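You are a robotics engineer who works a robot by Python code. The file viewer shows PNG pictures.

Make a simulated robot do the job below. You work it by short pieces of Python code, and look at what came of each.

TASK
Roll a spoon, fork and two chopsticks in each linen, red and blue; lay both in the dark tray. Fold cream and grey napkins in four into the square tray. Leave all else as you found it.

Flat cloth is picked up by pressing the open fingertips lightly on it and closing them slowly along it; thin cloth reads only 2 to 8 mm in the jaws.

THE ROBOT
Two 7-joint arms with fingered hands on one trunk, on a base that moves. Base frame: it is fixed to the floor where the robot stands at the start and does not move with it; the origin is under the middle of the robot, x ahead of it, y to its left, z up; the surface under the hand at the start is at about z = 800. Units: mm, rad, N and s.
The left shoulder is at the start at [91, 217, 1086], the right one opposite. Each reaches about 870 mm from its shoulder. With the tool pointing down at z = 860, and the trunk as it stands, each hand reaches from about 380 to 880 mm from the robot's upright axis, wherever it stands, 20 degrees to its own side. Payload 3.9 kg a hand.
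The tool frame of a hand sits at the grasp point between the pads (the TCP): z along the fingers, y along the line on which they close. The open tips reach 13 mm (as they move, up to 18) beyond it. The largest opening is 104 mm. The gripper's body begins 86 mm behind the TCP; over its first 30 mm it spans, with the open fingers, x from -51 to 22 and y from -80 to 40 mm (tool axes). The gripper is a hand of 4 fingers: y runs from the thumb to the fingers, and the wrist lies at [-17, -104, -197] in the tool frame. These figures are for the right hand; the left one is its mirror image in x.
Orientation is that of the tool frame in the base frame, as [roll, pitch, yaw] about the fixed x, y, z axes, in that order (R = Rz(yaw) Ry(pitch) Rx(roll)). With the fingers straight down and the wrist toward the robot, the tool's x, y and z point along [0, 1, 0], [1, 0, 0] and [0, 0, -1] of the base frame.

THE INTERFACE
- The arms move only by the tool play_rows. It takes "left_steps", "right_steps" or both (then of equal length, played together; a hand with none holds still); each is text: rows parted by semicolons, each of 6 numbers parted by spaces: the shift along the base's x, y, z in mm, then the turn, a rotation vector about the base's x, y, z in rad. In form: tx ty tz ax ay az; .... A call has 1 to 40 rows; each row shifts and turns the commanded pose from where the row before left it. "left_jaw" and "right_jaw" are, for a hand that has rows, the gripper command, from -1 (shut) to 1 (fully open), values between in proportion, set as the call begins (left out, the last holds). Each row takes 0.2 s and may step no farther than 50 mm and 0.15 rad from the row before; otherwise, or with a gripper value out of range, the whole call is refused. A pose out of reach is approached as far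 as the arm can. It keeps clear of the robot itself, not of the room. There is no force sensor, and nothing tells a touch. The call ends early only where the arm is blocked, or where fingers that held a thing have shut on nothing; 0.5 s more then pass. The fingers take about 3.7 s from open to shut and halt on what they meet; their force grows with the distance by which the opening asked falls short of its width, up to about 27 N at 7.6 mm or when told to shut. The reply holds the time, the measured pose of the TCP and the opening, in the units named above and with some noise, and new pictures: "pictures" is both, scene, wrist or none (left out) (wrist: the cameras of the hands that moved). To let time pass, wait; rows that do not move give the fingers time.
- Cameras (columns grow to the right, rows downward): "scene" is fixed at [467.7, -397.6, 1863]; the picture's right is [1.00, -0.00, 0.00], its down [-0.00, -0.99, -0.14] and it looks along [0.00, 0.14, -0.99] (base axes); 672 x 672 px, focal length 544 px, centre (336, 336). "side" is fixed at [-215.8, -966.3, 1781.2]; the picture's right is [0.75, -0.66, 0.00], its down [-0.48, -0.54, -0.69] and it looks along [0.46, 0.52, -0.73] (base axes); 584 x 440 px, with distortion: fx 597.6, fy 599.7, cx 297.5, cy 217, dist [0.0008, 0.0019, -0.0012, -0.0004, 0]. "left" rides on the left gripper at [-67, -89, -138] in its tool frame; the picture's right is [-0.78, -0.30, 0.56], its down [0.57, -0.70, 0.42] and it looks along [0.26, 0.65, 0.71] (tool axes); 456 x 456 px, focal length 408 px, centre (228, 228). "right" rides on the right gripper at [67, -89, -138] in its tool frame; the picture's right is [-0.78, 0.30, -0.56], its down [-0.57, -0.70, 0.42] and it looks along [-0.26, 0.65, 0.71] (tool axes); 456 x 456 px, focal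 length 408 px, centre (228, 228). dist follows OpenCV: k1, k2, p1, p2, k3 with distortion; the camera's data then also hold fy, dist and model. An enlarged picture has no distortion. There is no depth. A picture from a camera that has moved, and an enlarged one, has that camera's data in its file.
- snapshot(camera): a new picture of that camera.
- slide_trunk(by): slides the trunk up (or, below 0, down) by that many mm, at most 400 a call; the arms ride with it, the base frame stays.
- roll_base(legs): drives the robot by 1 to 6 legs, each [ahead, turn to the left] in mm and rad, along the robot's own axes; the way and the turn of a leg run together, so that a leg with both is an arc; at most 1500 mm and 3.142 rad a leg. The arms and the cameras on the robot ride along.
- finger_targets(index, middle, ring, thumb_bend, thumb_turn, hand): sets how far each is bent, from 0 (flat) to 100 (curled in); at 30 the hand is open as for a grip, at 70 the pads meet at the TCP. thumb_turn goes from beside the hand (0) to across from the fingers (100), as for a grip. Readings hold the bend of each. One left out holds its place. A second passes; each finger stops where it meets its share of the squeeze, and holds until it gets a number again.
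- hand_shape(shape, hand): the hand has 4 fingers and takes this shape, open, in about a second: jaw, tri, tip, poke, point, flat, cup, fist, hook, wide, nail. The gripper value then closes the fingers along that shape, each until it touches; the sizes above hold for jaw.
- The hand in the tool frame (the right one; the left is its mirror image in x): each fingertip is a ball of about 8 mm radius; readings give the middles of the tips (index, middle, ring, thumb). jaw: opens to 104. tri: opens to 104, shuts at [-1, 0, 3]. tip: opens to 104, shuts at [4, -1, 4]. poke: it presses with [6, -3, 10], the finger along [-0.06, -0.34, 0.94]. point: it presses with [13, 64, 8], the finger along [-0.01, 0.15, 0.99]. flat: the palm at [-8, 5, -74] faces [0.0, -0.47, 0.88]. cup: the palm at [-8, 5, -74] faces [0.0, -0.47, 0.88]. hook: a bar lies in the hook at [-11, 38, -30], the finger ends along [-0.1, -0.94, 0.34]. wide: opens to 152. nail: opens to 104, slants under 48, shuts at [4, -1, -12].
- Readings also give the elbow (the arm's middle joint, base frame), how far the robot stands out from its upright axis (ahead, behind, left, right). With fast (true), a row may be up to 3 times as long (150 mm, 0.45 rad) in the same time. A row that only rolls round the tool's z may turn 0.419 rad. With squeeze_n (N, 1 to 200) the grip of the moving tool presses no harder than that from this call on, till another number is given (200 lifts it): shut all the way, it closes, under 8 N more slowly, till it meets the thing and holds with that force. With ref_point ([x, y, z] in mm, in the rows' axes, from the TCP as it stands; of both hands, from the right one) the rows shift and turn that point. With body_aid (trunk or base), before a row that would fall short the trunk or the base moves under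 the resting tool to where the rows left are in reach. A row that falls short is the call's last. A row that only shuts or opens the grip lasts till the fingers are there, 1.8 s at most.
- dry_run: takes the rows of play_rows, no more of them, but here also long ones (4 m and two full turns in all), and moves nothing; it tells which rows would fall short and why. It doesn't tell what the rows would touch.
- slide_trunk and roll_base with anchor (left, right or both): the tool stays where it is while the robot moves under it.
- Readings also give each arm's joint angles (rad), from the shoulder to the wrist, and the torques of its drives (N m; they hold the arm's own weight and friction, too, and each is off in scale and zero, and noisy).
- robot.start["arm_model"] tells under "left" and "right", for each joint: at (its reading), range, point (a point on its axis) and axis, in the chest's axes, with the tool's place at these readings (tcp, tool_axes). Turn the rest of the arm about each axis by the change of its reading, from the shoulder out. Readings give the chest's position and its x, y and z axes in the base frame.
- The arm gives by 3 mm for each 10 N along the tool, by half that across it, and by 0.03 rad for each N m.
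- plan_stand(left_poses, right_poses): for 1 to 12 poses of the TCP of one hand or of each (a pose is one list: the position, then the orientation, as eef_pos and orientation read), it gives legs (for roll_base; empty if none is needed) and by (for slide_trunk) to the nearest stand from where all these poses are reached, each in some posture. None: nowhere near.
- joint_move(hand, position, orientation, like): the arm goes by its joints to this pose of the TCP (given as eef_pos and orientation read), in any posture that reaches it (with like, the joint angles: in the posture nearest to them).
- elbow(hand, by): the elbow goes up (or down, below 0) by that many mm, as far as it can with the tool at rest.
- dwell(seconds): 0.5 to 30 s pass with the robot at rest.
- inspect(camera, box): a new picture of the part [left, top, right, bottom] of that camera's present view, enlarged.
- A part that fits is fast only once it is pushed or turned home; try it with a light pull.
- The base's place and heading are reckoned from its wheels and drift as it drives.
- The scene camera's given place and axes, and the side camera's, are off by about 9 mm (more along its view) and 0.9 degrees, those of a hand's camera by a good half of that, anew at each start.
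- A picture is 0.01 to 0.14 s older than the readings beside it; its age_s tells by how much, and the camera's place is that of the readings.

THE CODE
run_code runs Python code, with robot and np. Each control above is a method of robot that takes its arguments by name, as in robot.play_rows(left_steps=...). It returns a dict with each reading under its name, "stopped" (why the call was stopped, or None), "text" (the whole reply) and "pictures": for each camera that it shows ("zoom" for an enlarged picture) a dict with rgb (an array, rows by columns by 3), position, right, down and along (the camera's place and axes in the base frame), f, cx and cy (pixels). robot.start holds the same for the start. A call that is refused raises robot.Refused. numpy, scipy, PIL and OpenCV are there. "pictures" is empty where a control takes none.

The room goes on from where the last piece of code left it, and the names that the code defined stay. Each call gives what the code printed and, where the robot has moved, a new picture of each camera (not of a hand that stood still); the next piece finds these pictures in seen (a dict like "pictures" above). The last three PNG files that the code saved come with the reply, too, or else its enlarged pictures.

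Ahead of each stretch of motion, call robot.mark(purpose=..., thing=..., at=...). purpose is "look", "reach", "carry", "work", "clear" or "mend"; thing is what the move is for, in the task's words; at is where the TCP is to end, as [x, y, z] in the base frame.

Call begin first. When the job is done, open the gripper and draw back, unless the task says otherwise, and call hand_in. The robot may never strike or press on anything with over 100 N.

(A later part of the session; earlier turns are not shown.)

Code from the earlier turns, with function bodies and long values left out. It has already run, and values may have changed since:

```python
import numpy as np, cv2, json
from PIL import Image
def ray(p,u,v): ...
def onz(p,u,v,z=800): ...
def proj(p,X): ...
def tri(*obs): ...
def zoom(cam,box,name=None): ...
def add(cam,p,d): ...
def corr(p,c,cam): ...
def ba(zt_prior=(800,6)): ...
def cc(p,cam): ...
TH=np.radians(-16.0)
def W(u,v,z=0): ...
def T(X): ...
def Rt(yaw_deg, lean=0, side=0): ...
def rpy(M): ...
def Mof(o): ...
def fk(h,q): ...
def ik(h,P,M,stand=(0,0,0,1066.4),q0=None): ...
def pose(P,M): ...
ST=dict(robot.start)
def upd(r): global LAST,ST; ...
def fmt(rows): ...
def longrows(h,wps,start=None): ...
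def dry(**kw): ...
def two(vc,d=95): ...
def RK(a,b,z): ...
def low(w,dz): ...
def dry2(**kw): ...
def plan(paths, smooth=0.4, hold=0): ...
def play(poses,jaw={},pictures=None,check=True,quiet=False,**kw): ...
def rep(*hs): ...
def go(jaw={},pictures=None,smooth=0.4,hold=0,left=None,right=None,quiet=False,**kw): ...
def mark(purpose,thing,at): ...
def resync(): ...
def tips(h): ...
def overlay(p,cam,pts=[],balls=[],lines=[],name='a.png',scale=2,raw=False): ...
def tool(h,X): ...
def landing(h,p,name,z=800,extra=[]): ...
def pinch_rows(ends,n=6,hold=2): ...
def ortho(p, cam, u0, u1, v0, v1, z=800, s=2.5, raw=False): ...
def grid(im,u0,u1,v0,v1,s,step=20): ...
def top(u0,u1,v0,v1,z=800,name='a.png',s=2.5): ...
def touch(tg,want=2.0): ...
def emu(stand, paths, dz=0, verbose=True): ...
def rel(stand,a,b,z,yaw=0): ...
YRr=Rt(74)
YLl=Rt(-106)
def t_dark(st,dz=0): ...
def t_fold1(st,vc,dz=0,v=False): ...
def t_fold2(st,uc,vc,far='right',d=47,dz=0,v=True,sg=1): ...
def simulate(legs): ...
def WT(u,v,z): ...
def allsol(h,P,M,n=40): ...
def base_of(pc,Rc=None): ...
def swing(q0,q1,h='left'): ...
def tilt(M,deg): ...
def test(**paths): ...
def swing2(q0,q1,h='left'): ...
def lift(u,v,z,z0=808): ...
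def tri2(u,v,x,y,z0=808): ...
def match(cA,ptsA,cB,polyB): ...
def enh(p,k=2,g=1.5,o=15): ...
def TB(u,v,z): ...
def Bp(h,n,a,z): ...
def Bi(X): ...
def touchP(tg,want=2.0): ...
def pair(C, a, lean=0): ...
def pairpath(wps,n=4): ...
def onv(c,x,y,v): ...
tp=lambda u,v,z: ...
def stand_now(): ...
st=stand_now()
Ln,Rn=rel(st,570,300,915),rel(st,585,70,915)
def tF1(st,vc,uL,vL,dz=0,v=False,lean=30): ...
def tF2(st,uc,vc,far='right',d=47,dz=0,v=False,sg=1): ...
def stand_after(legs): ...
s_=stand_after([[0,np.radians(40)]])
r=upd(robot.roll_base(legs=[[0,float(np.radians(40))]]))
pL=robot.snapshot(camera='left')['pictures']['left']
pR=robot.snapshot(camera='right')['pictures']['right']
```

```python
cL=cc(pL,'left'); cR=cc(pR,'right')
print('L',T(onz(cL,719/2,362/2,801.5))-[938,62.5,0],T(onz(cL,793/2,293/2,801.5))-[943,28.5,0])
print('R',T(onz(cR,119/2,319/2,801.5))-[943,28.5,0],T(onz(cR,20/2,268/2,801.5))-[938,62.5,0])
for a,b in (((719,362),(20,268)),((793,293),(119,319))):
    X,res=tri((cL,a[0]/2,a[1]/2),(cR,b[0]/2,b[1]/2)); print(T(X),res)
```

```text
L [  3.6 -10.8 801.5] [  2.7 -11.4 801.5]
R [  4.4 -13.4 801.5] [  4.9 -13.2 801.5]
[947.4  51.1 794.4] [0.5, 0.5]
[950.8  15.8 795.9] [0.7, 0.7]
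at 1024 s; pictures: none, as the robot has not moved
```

```python
Yn=Rt(-15.5,-0.4)
mark('reach','cream napkin',W(818,68,811))
r=go(left=[(W(822,250,885),Yn,190),(W(815,270,838),Yn,120)],right=[(W(825,48,885),Yn,190),(W(818,68,838),Yn,120)],jaw={'left':32,'right':32},pictures='wrist')
pL=r['pictures']['left']; pR=r['pictures']['right']
oL,_,_=ortho(pL,'left',780,980,20,330,801.5,3); oR,_,_=ortho(pR,'right',780,980,20,330,801.5,3)
Image.fromarray(np.hstack([grid(oL,780,980,20,330,3),grid(oR,780,980,20,330,3)])).save('a.png')
im,_,_=top(660,980,20,360,802,'b.png',3)
print(T(tips('left')),T(tips('right')))
```

```text
t=1025.9 left uvz [814.9 269.9 837.8] err [-0.1 -0.1 -0.2] rot [ 0.2  0.1 -0.1] w 31.6 bend [58.0, 58.0, 95.0, 57.0, 100.0]
    tips [[-8.6, 23.7, 3.9], [10.9, 23.6, 3.8], [29.5, -7.3, -53.7], [-0.2, -25.2, 3.2]] q [-0.08, 0.86, -0.07, 1.85, 0.64, -1.02, 0.35] tau [8.97, 9.12, 7.89, 5.64, -1.09, 0.67, 0.0]
t=1025.9 right uvz [817.6  68.  837.8] err [-0.4  0.  -0.2] rot [ 0.2  0.1 -0.1] w 30.0 bend [57.0, 58.0, 95.0, 59.0, 100.0]
    tips [[9.0, 24.0, 3.2], [-11.3, 24.3, 4.7], [-30.0, -7.9, -53.6], [0.1, -23.6, 2.9]] q [1.37, -0.06, -1.69, 1.13, 0.74, -1.16, 1.73] tau [15.22, 2.45, 6.84, -0.14, -1.37, -0.18, 0.15]
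[[838.6 261.4 833.7]
 [838.4 280.9 833.8]
 [807.9 299.1 891.7]
 [789.7 269.5 834.8]] [[841.5  77.2 834.4]
 [842.   56.9 832.8]
 [810.4  37.7 891.3]
 [794.   68.  835.1]]
at 1026 s; pictures: scene, right, left, side, a.png, b.png
```

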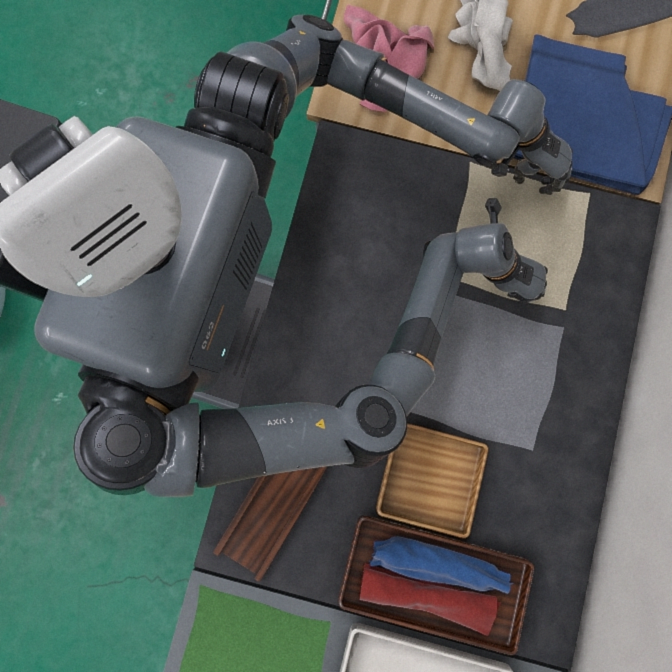

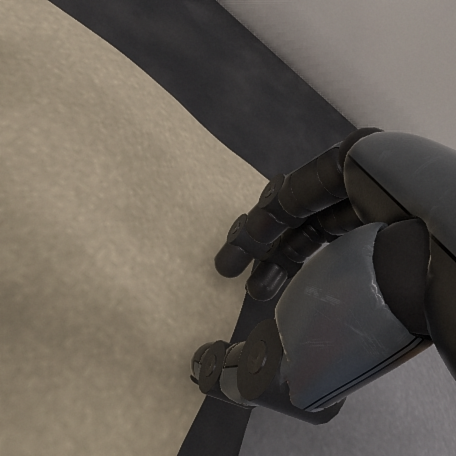

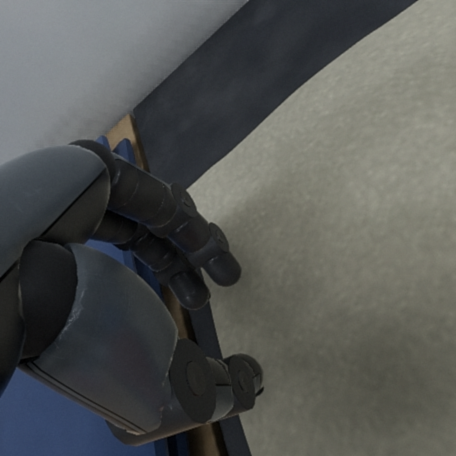

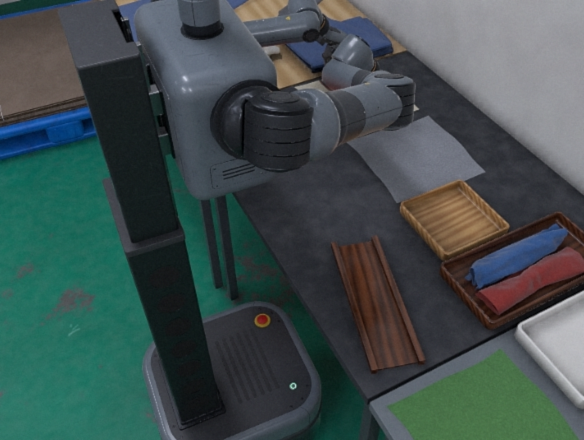

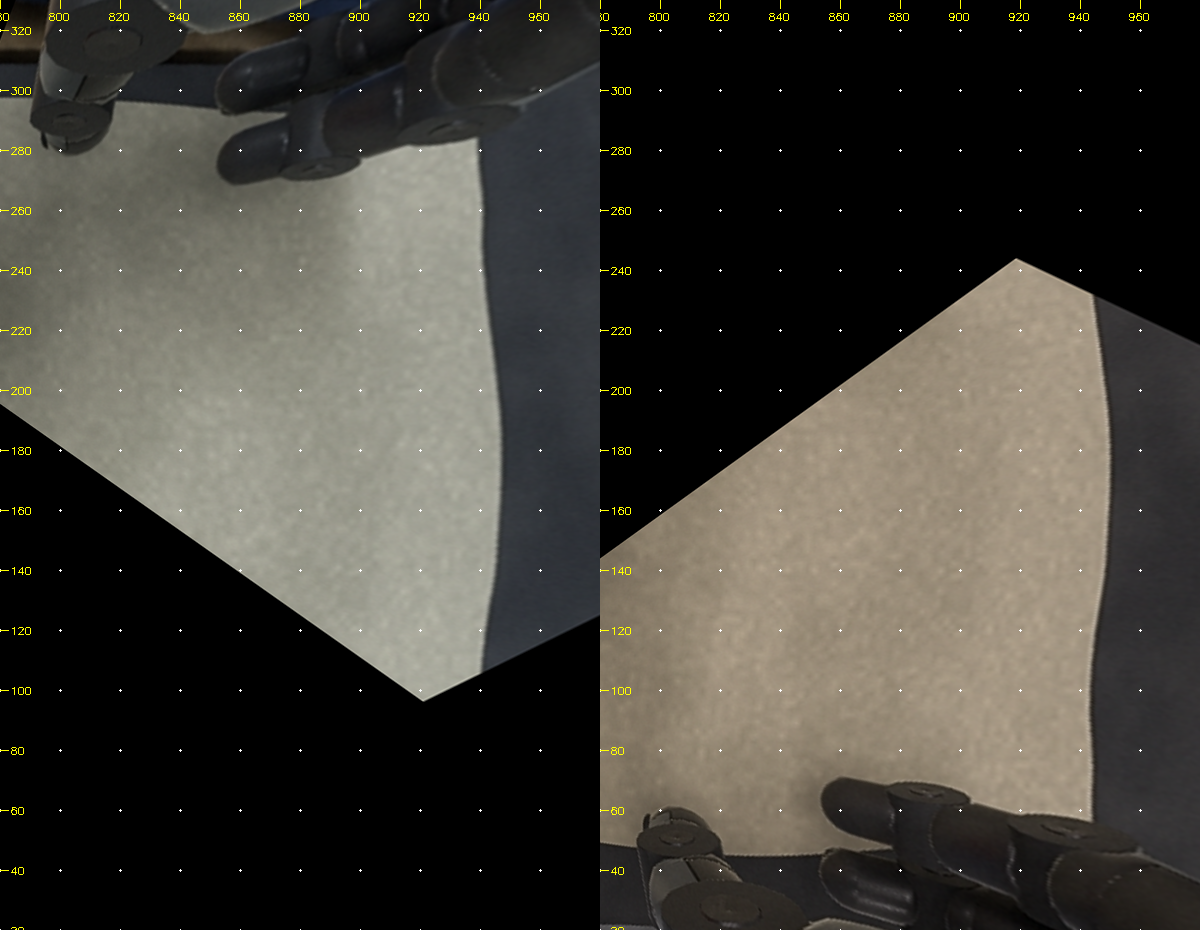

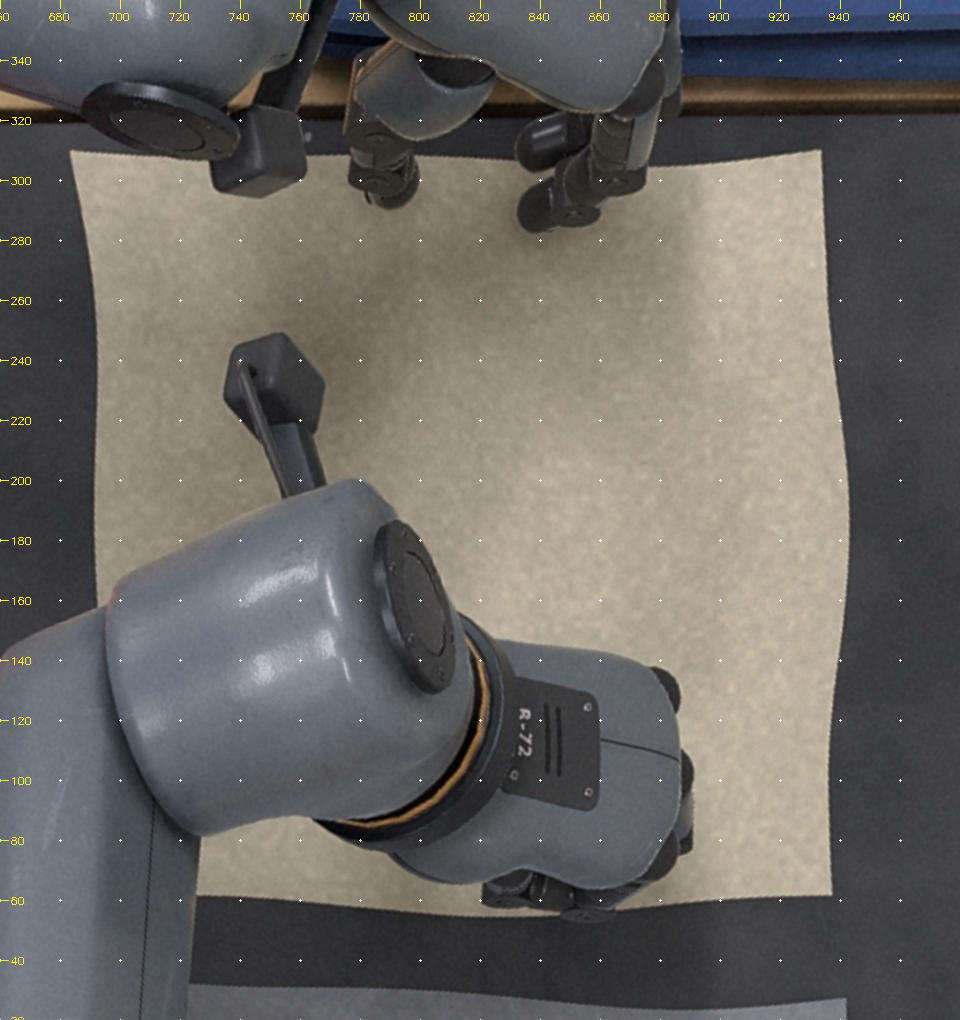

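```python
mark('reach','cream napkin',W(820.5,70,811))
touch({'left':(819,269.5,811,Yn),'right':(820.5,70,811,Yn)},want=2.0)
r=play(pinch_rows({'left':W(0,0),'right':W(0,0)},n=1,hold=7),jaw={'left':0,'right':0},squeeze_n=20,pictures='wrist',check=False)
Image.fromarray(np.hstack([enh(r['pictures']['left'],2,1.3,5),enh(r['pictures']['right'],2,1.3,5)])).save('a.png')
im,_,_=top(660,980,20,360,802,'b.png',3)
```

```text
give {'left': 1.4, 'right': 2.1} {'left': 811.0, 'right': 811.0}
give {'left': 2.3, 'right': 1.9} {'left': 809.9, 'right': 811.0}
t=1031.5 left uvz [818.7 269.4 812.3] err [-0.3 -0.1  2.4] rot [ 0.2 -0.  -0.1] w 0.0 bend [71.0, 72.0, 100.0, 70.0, 100.0]
    tips [[-7.0, 2.1, 3.9], [10.7, -1.9, 3.7], [29.6, -6.1, -64.4], [1.5, -4.5, 3.4]] q [-0.06, 0.83, -0.11, 1.78, 0.61, -0.96, 0.34] tau [8.14, 9.06, 6.74, 4.75, -0.97, 0.32, 0.0]
t=1031.5 right uvz [819.8  70.3 813. ] err [-0.7  0.3  2. ] rot [ 0.3 -0.2 -0. ] w 0.0 bend [69.0, 73.0, 100.0, 70.0, 100.0]
    tips [[7.3, 5.1, 4.8], [-11.2, -1.4, 1.6], [-29.8, -3.3, -63.2], [-0.6, -5.3, 2.5]] q [1.33, -0.11, -1.72, 1.02, 0.72, -1.1, 1.72] tau [13.75, 1.32, 5.3, -0.72, -0.76, -0.28, 0.08]
at 1032 s; pictures: scene, right, left, side, a.png, b.png
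```

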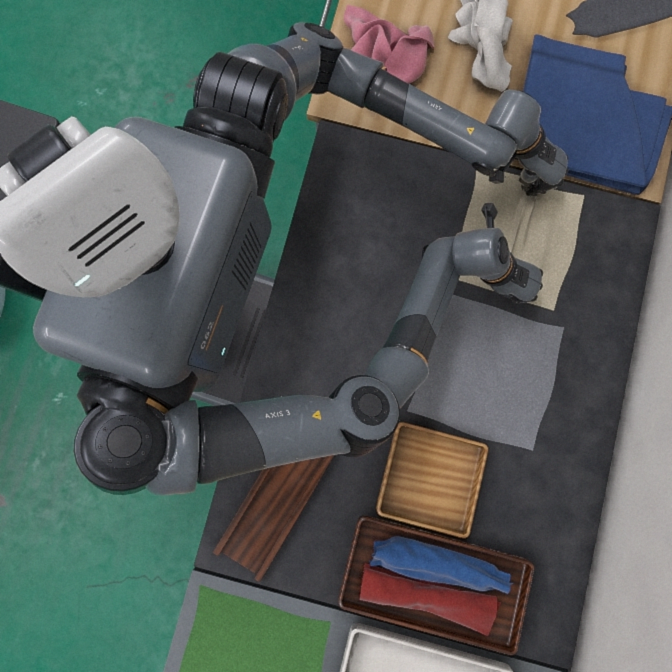

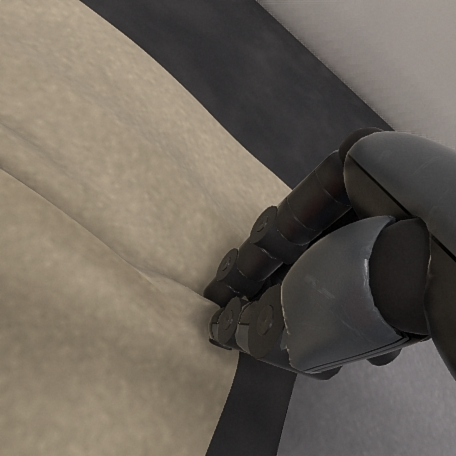

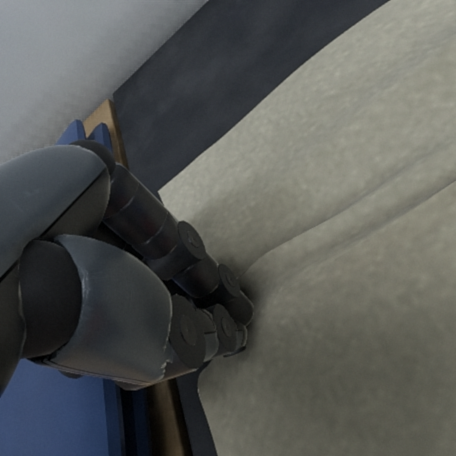

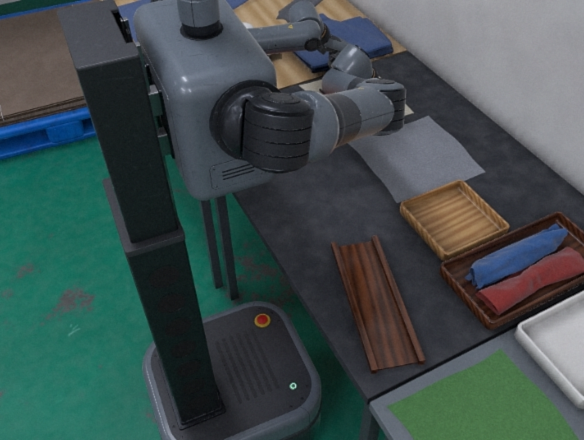

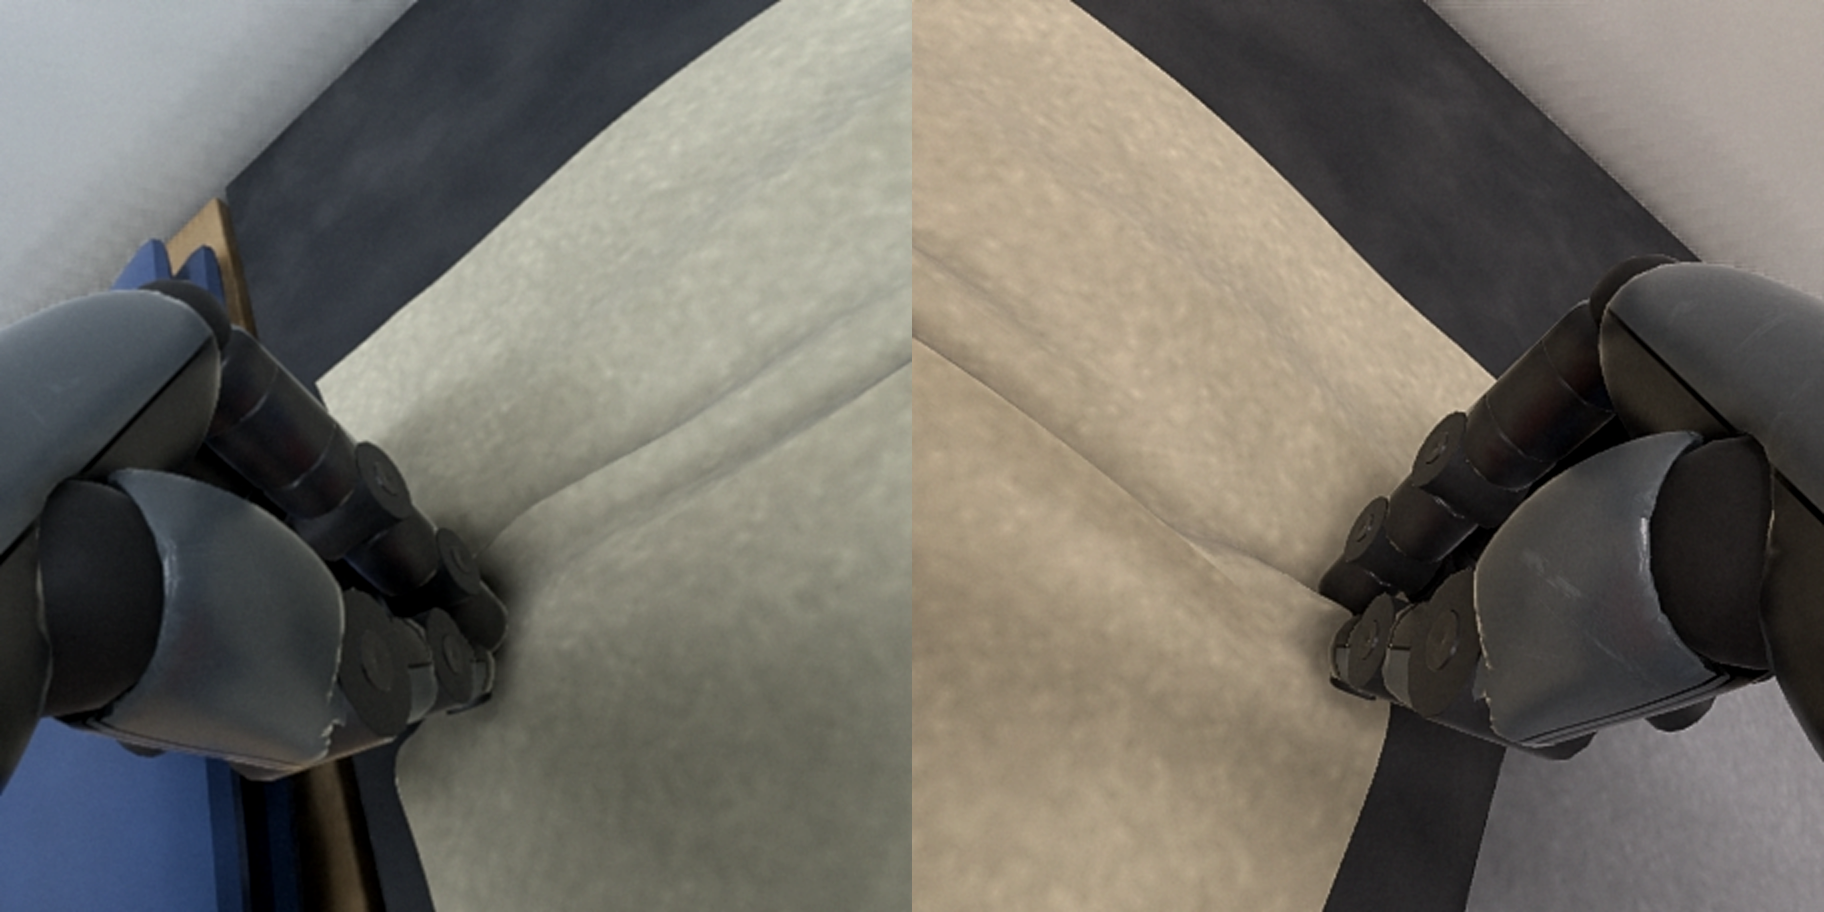

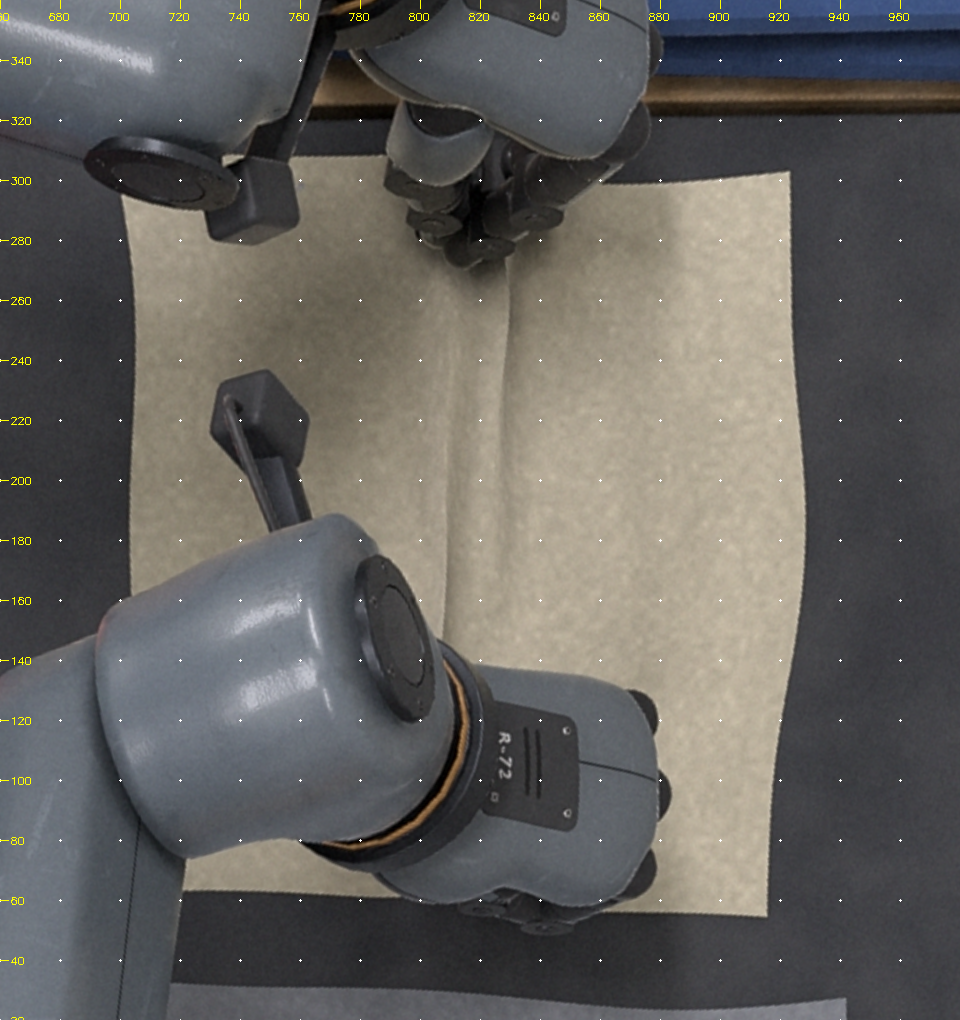

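```python
mark('work','cream napkin',W(820,70,945))
r=go(left=[(W(819,269,836),Yn,45)],right=[(W(820.5,70.5,836),Yn,45)],squeeze_n=14,pictures='wrist')
Image.fromarray(np.hstack([enh(r['pictures']['left'],2,1.3,5),enh(r['pictures']['right'],2,1.3,5)])).save('a.png')
im,_,_=top(660,980,20,360,802,'b.png',3)
```

```text
t=1033.0 left uvz [818.7 269.2 836.3] err [-0.3  0.2  0.3] rot [ 0.2  0.1 -0.1] w 0.0 bend [70.0, 71.0, 98.0, 70.0, 100.0]
    tips [[-6.2, 5.0, 5.0], [10.8, 3.1, 4.3], [29.9, -7.1, -57.6], [1.0, -5.4, 3.1]] q [-0.07, 0.85, -0.08, 1.84, 0.63, -1.02, 0.35] tau [9.62, 9.54, 8.19, 5.78, -1.12, 0.65, 0.03]
t=1033.0 right uvz [820.7  70.2 836.2] err [ 0.2 -0.3  0.2] rot [ 0.2 -0.  -0.1] w 0.0 bend [67.0, 72.0, 100.0, 70.0, 100.0]
    tips [[7.3, 5.1, 4.8], [-11.3, 0.1, 1.7], [-29.8, -3.3, -63.2], [-1.8, -5.6, 2.9]] q [1.37, -0.08, -1.69, 1.1, 0.75, -1.14, 1.72] tau [15.76, 2.0, 7.05, -0.5, -1.11, -0.24, 0.1]
at 1034 s; pictures: scene, right, left, side, a.png, b.png
```

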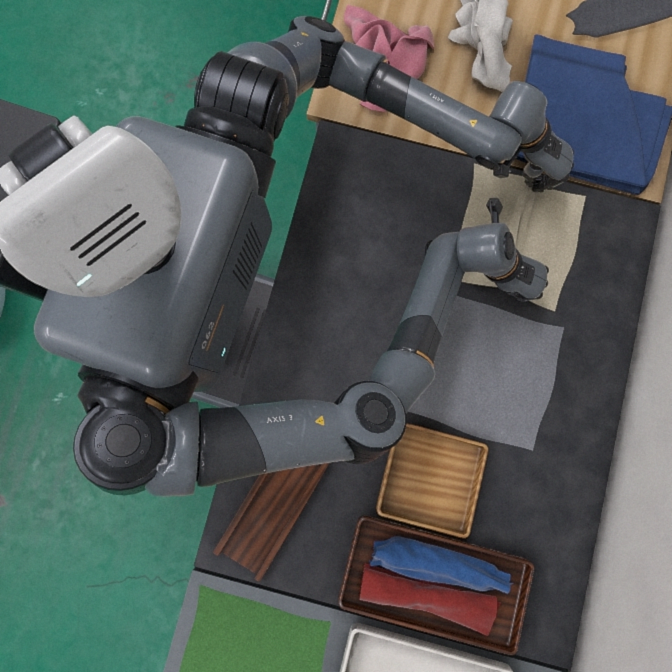

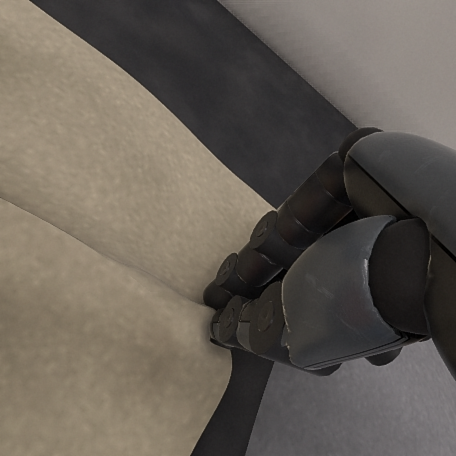

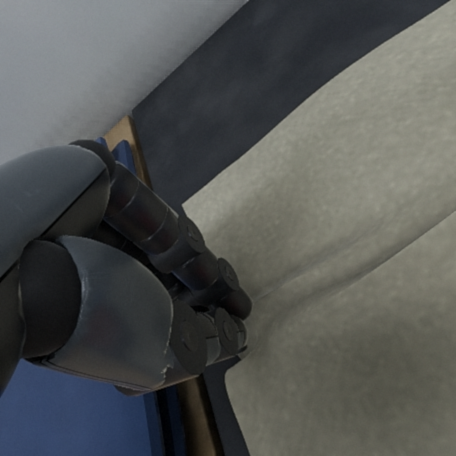

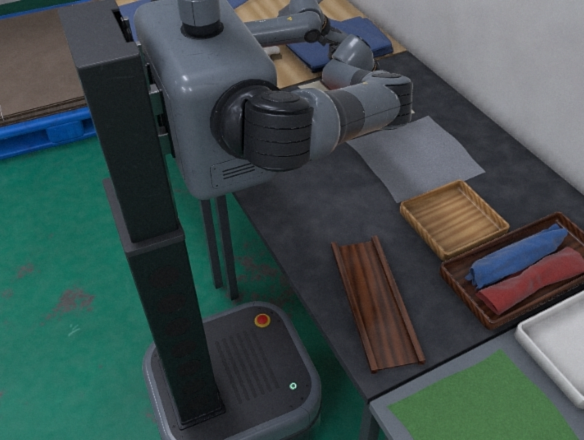

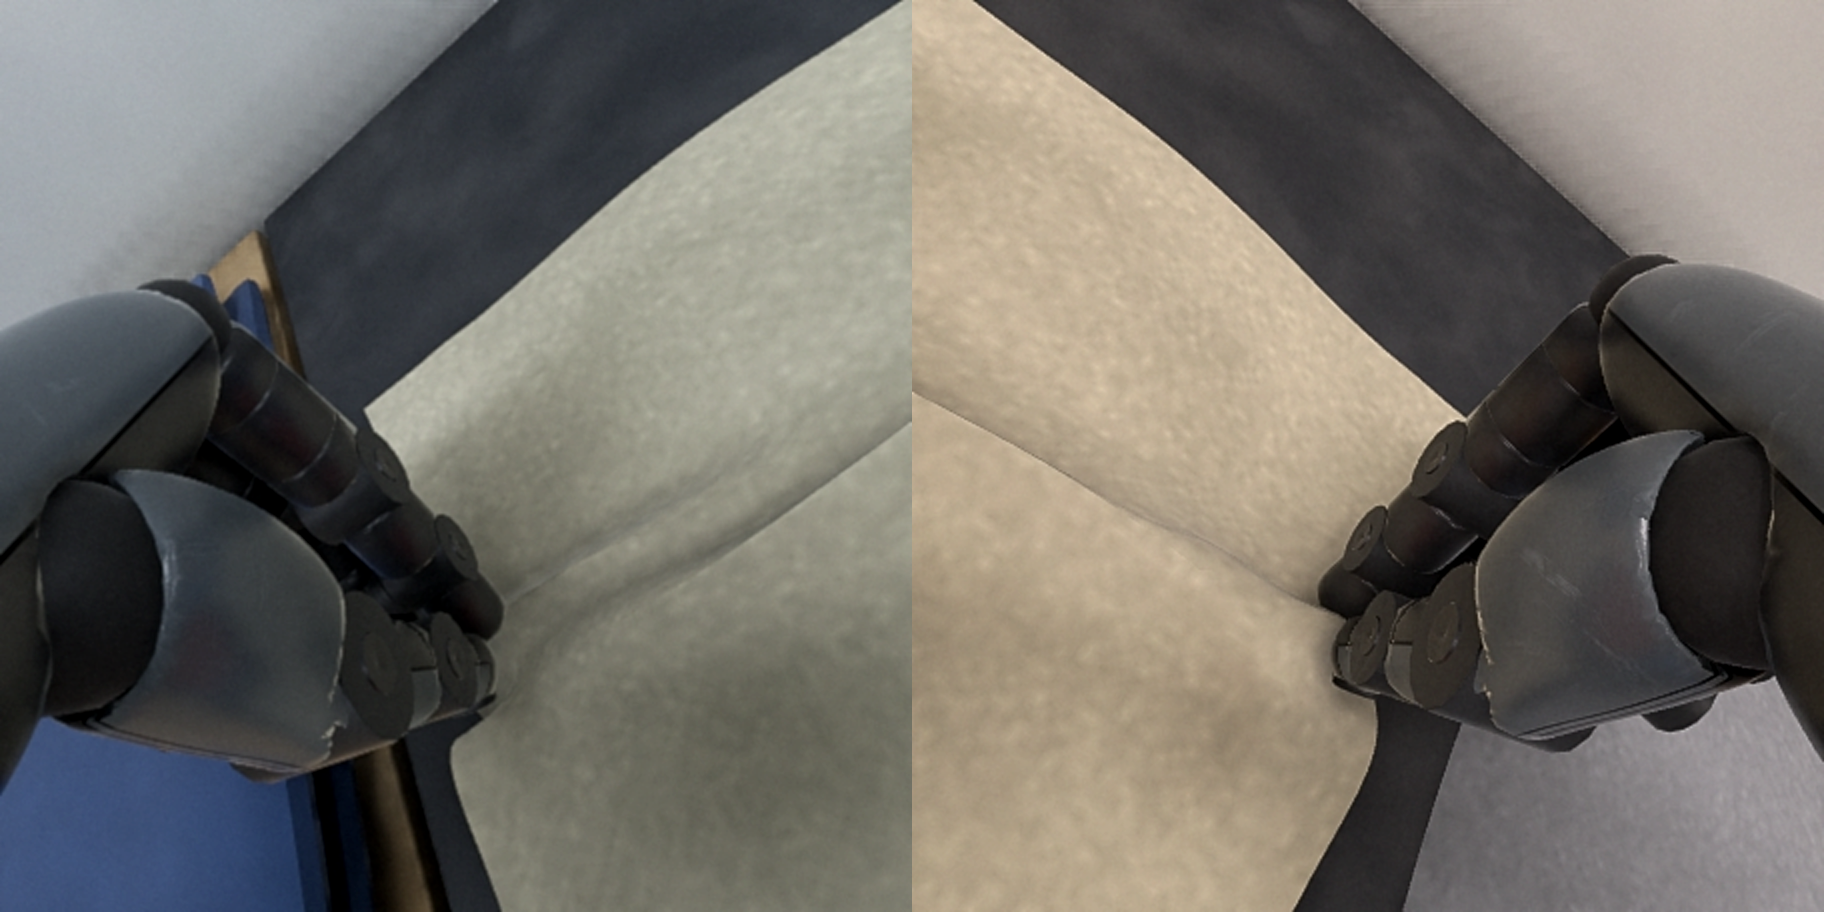

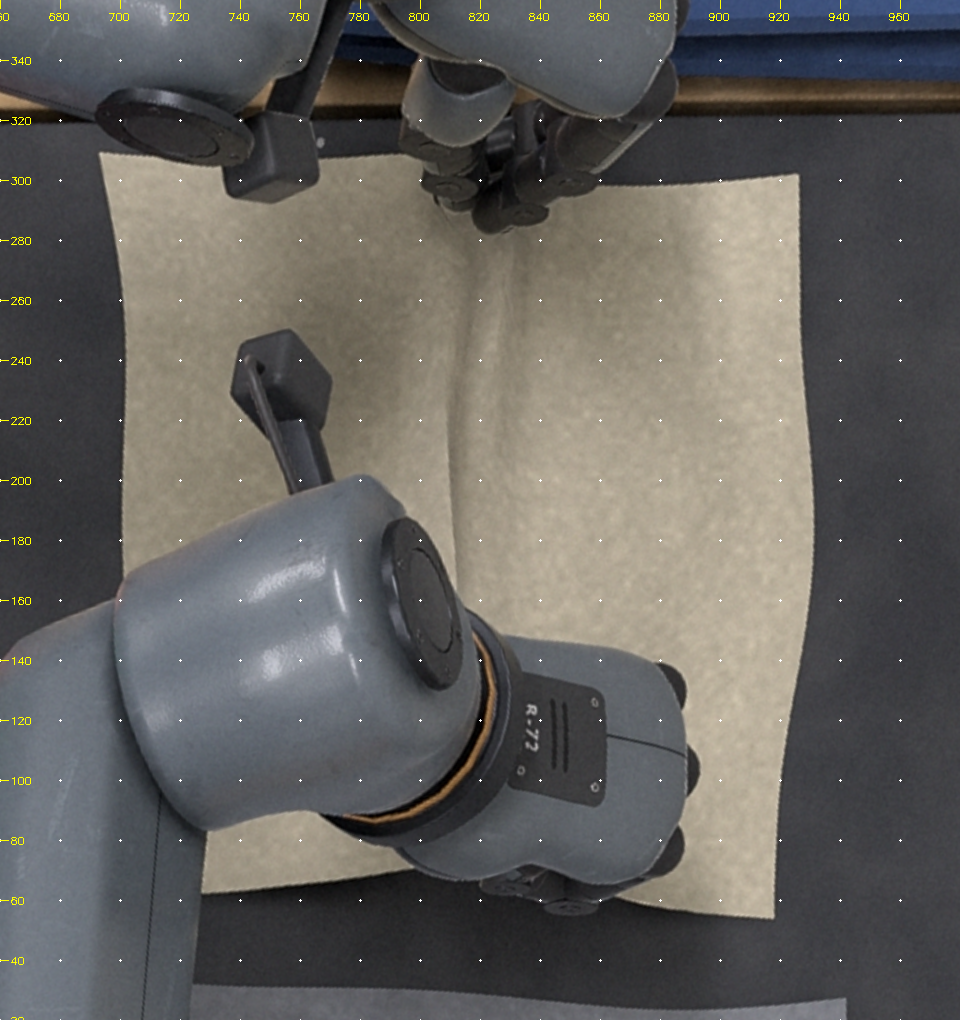

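```python
mark('mend','cream napkin',W(819.5,268,810))
r=go(left=[(W(819.5,268,826),Yn,-1.6)],jaw={'left':48},quiet=True)
touch({'left':(819.5,268,810,Yn)},want=2.2)
r=play(pinch_rows({'left':W(0,0)},n=1,hold=8),jaw={'left':0},squeeze_n=20,pictures='wrist',check=False)
Image.fromarray(enh(r['pictures']['left'],2,1.3,5)).save('a.png')
im,_,_=top(660,980,20,360,802,'b.png',3)
```

```text
give {'left': 2.2} {'left': 810.0}
t=1042.6 left uvz [819.5 267.8 812.9] err [ 0.  -0.2  2.9] rot [ 0.2 -0.1 -0.1] w 0.0 bend [70.0, 72.0, 100.0, 70.0, 100.0]
    tips [[-7.3, 1.4, 4.6], [11.3, -0.1, 3.5], [29.9, -4.3, -65.1], [0.3, -13.0, 3.7]] q [-0.06, 0.82, -0.11, 1.78, 0.6, -0.96, 0.34] tau [7.54, 8.68, 6.3, 4.48, -0.92, 0.12, -0.06]
at 1043 s; pictures: scene, left, side, a.png, b.png
```

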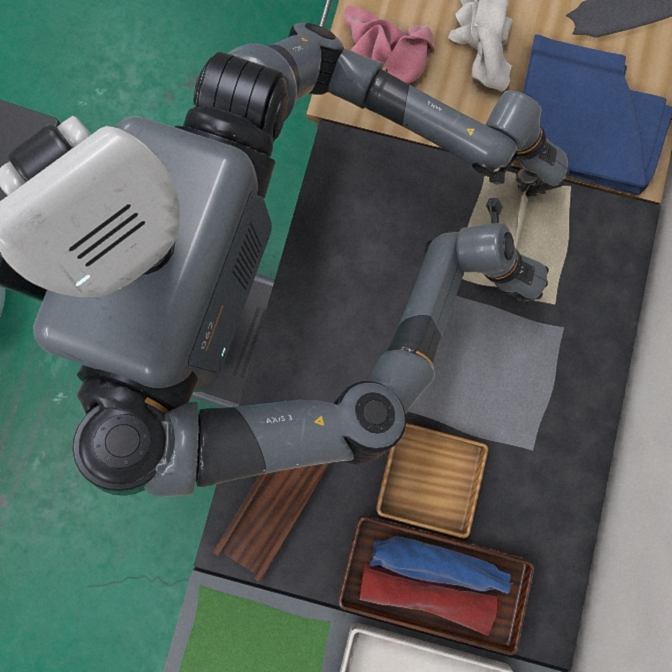

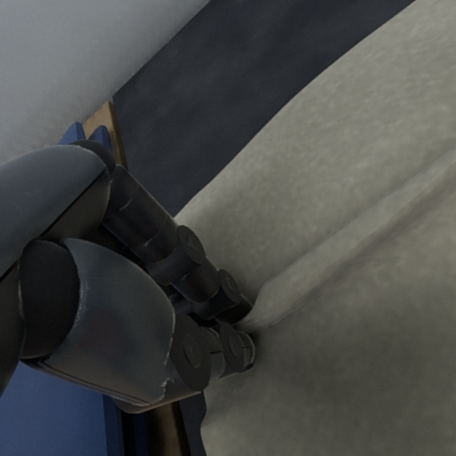

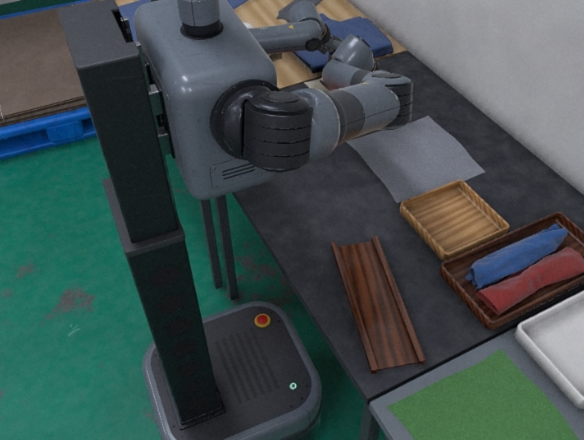

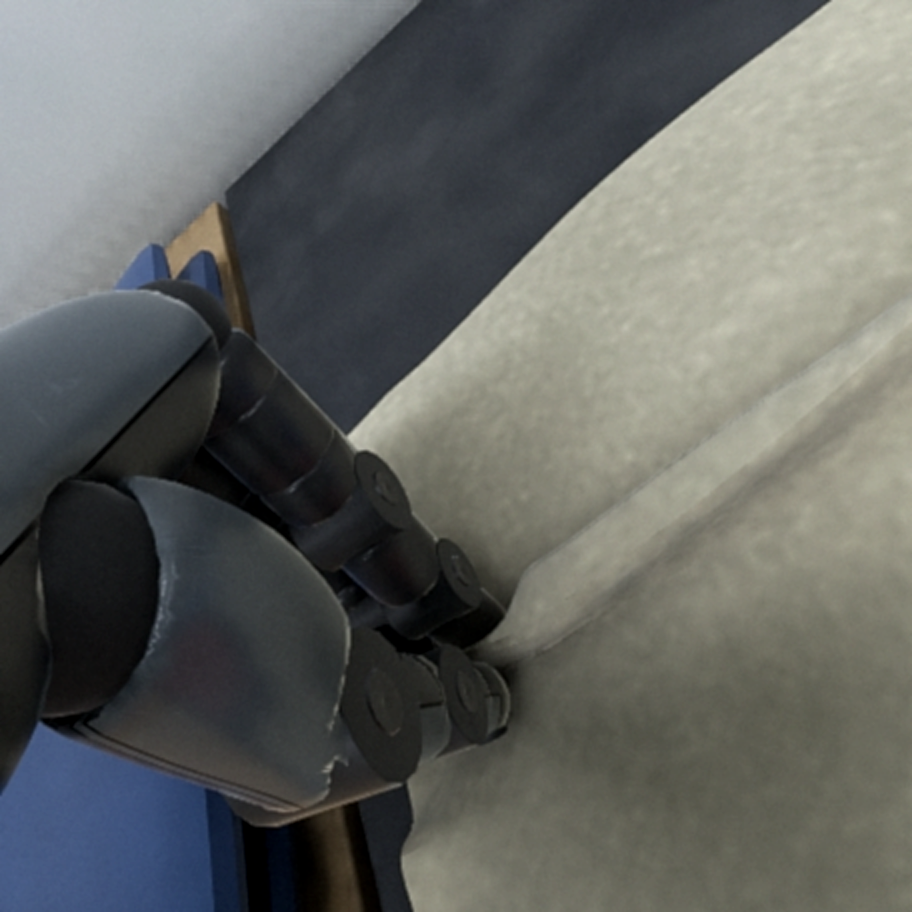

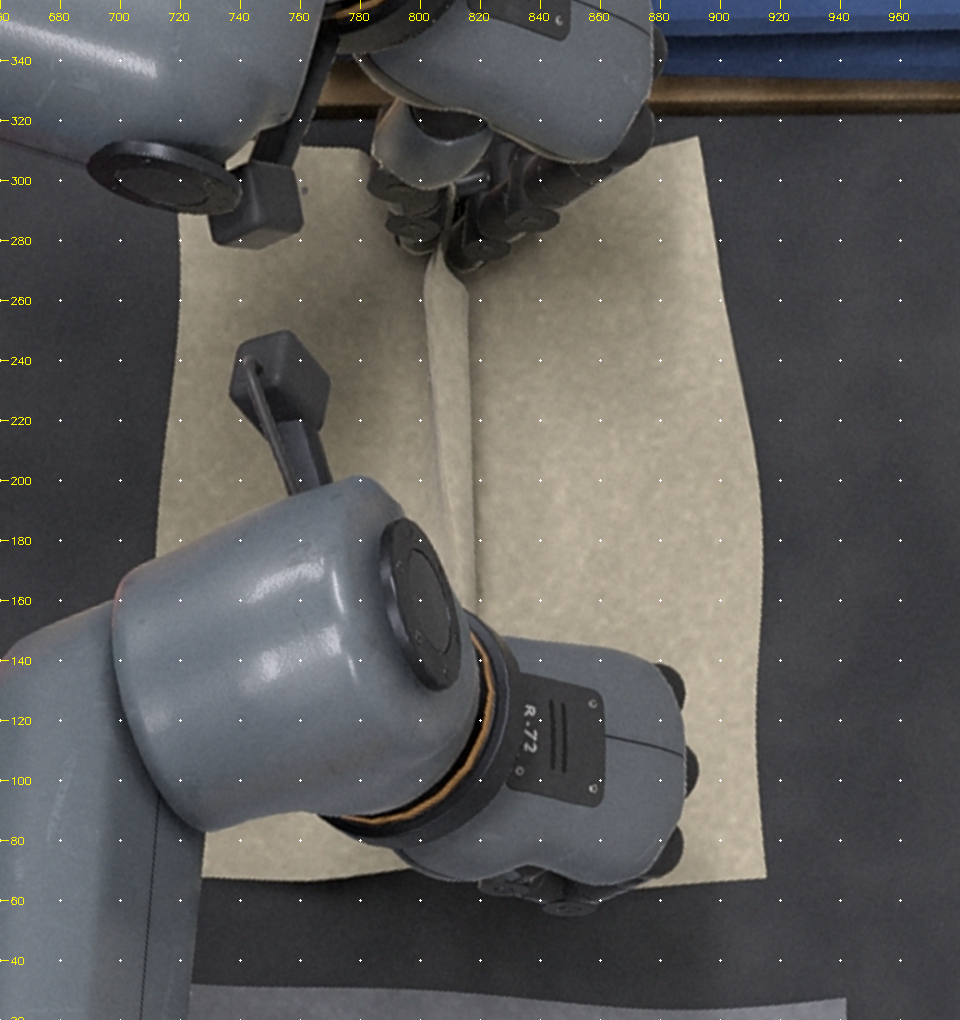

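```python
mark('work','cream napkin',W(815,72,928))
r=go(left=[(W(819.5,268,832),Yn,45),(W(818,268,917),Yn,90)],right=[(W(820,71,845),Yn,45),(W(815,72,928),Yn,90)],squeeze_n=14,pictures='wrist',hold=1)
Image.fromarray(np.hstack([enh(r['pictures']['left'],2,1.3,5),enh(r['pictures']['right'],2,1.3,5)])).save('a.png')
im,_,_=top(660,980,20,360,860,'b.png',3)
pS=zoom('side',[290,30,450,170]); Image.fromarray(enh(pS,2,1.2,5)).save('c.png')
```

```text
t=1045.0 left uvz [817.7 267.9 917.3] err [-0.3 -0.1  0.3] rot [ 0.2  0.1 -0.1] w 0.0 bend [70.0, 71.0, 100.0, 70.0, 100.0]
    tips [[-7.3, 2.0, 4.3], [10.9, 1.0, 4.2], [30.8, -4.6, -65.1], [-0.1, -11.6, 4.5]] q [-0.05, 0.94, 0.03, 1.97, 0.74, -1.19, 0.38] tau [9.28, 10.05, 8.75, 5.47, -1.17, 0.53, 0.03]
t=1045.0 right uvz [815.2  71.9 927.8] err [ 0.2 -0.1 -0.2] rot [ 0.1  0.1 -0.2] w 0.0 bend [67.0, 72.0, 100.0, 70.0, 100.0]
    tips [[7.3, 5.1, 4.8], [-11.3, 0.1, 1.7], [-29.8, -3.3, -63.2], [-1.8, -5.6, 2.9]] q [1.49, 0.04, -1.55, 1.31, 0.83, -1.31, 1.69] tau [16.21, 3.02, 8.14, -0.45, -1.3, -0.02, 0.07]
at 1047 s; pictures: scene, right, left, side, a.png, b.png, c.png
```

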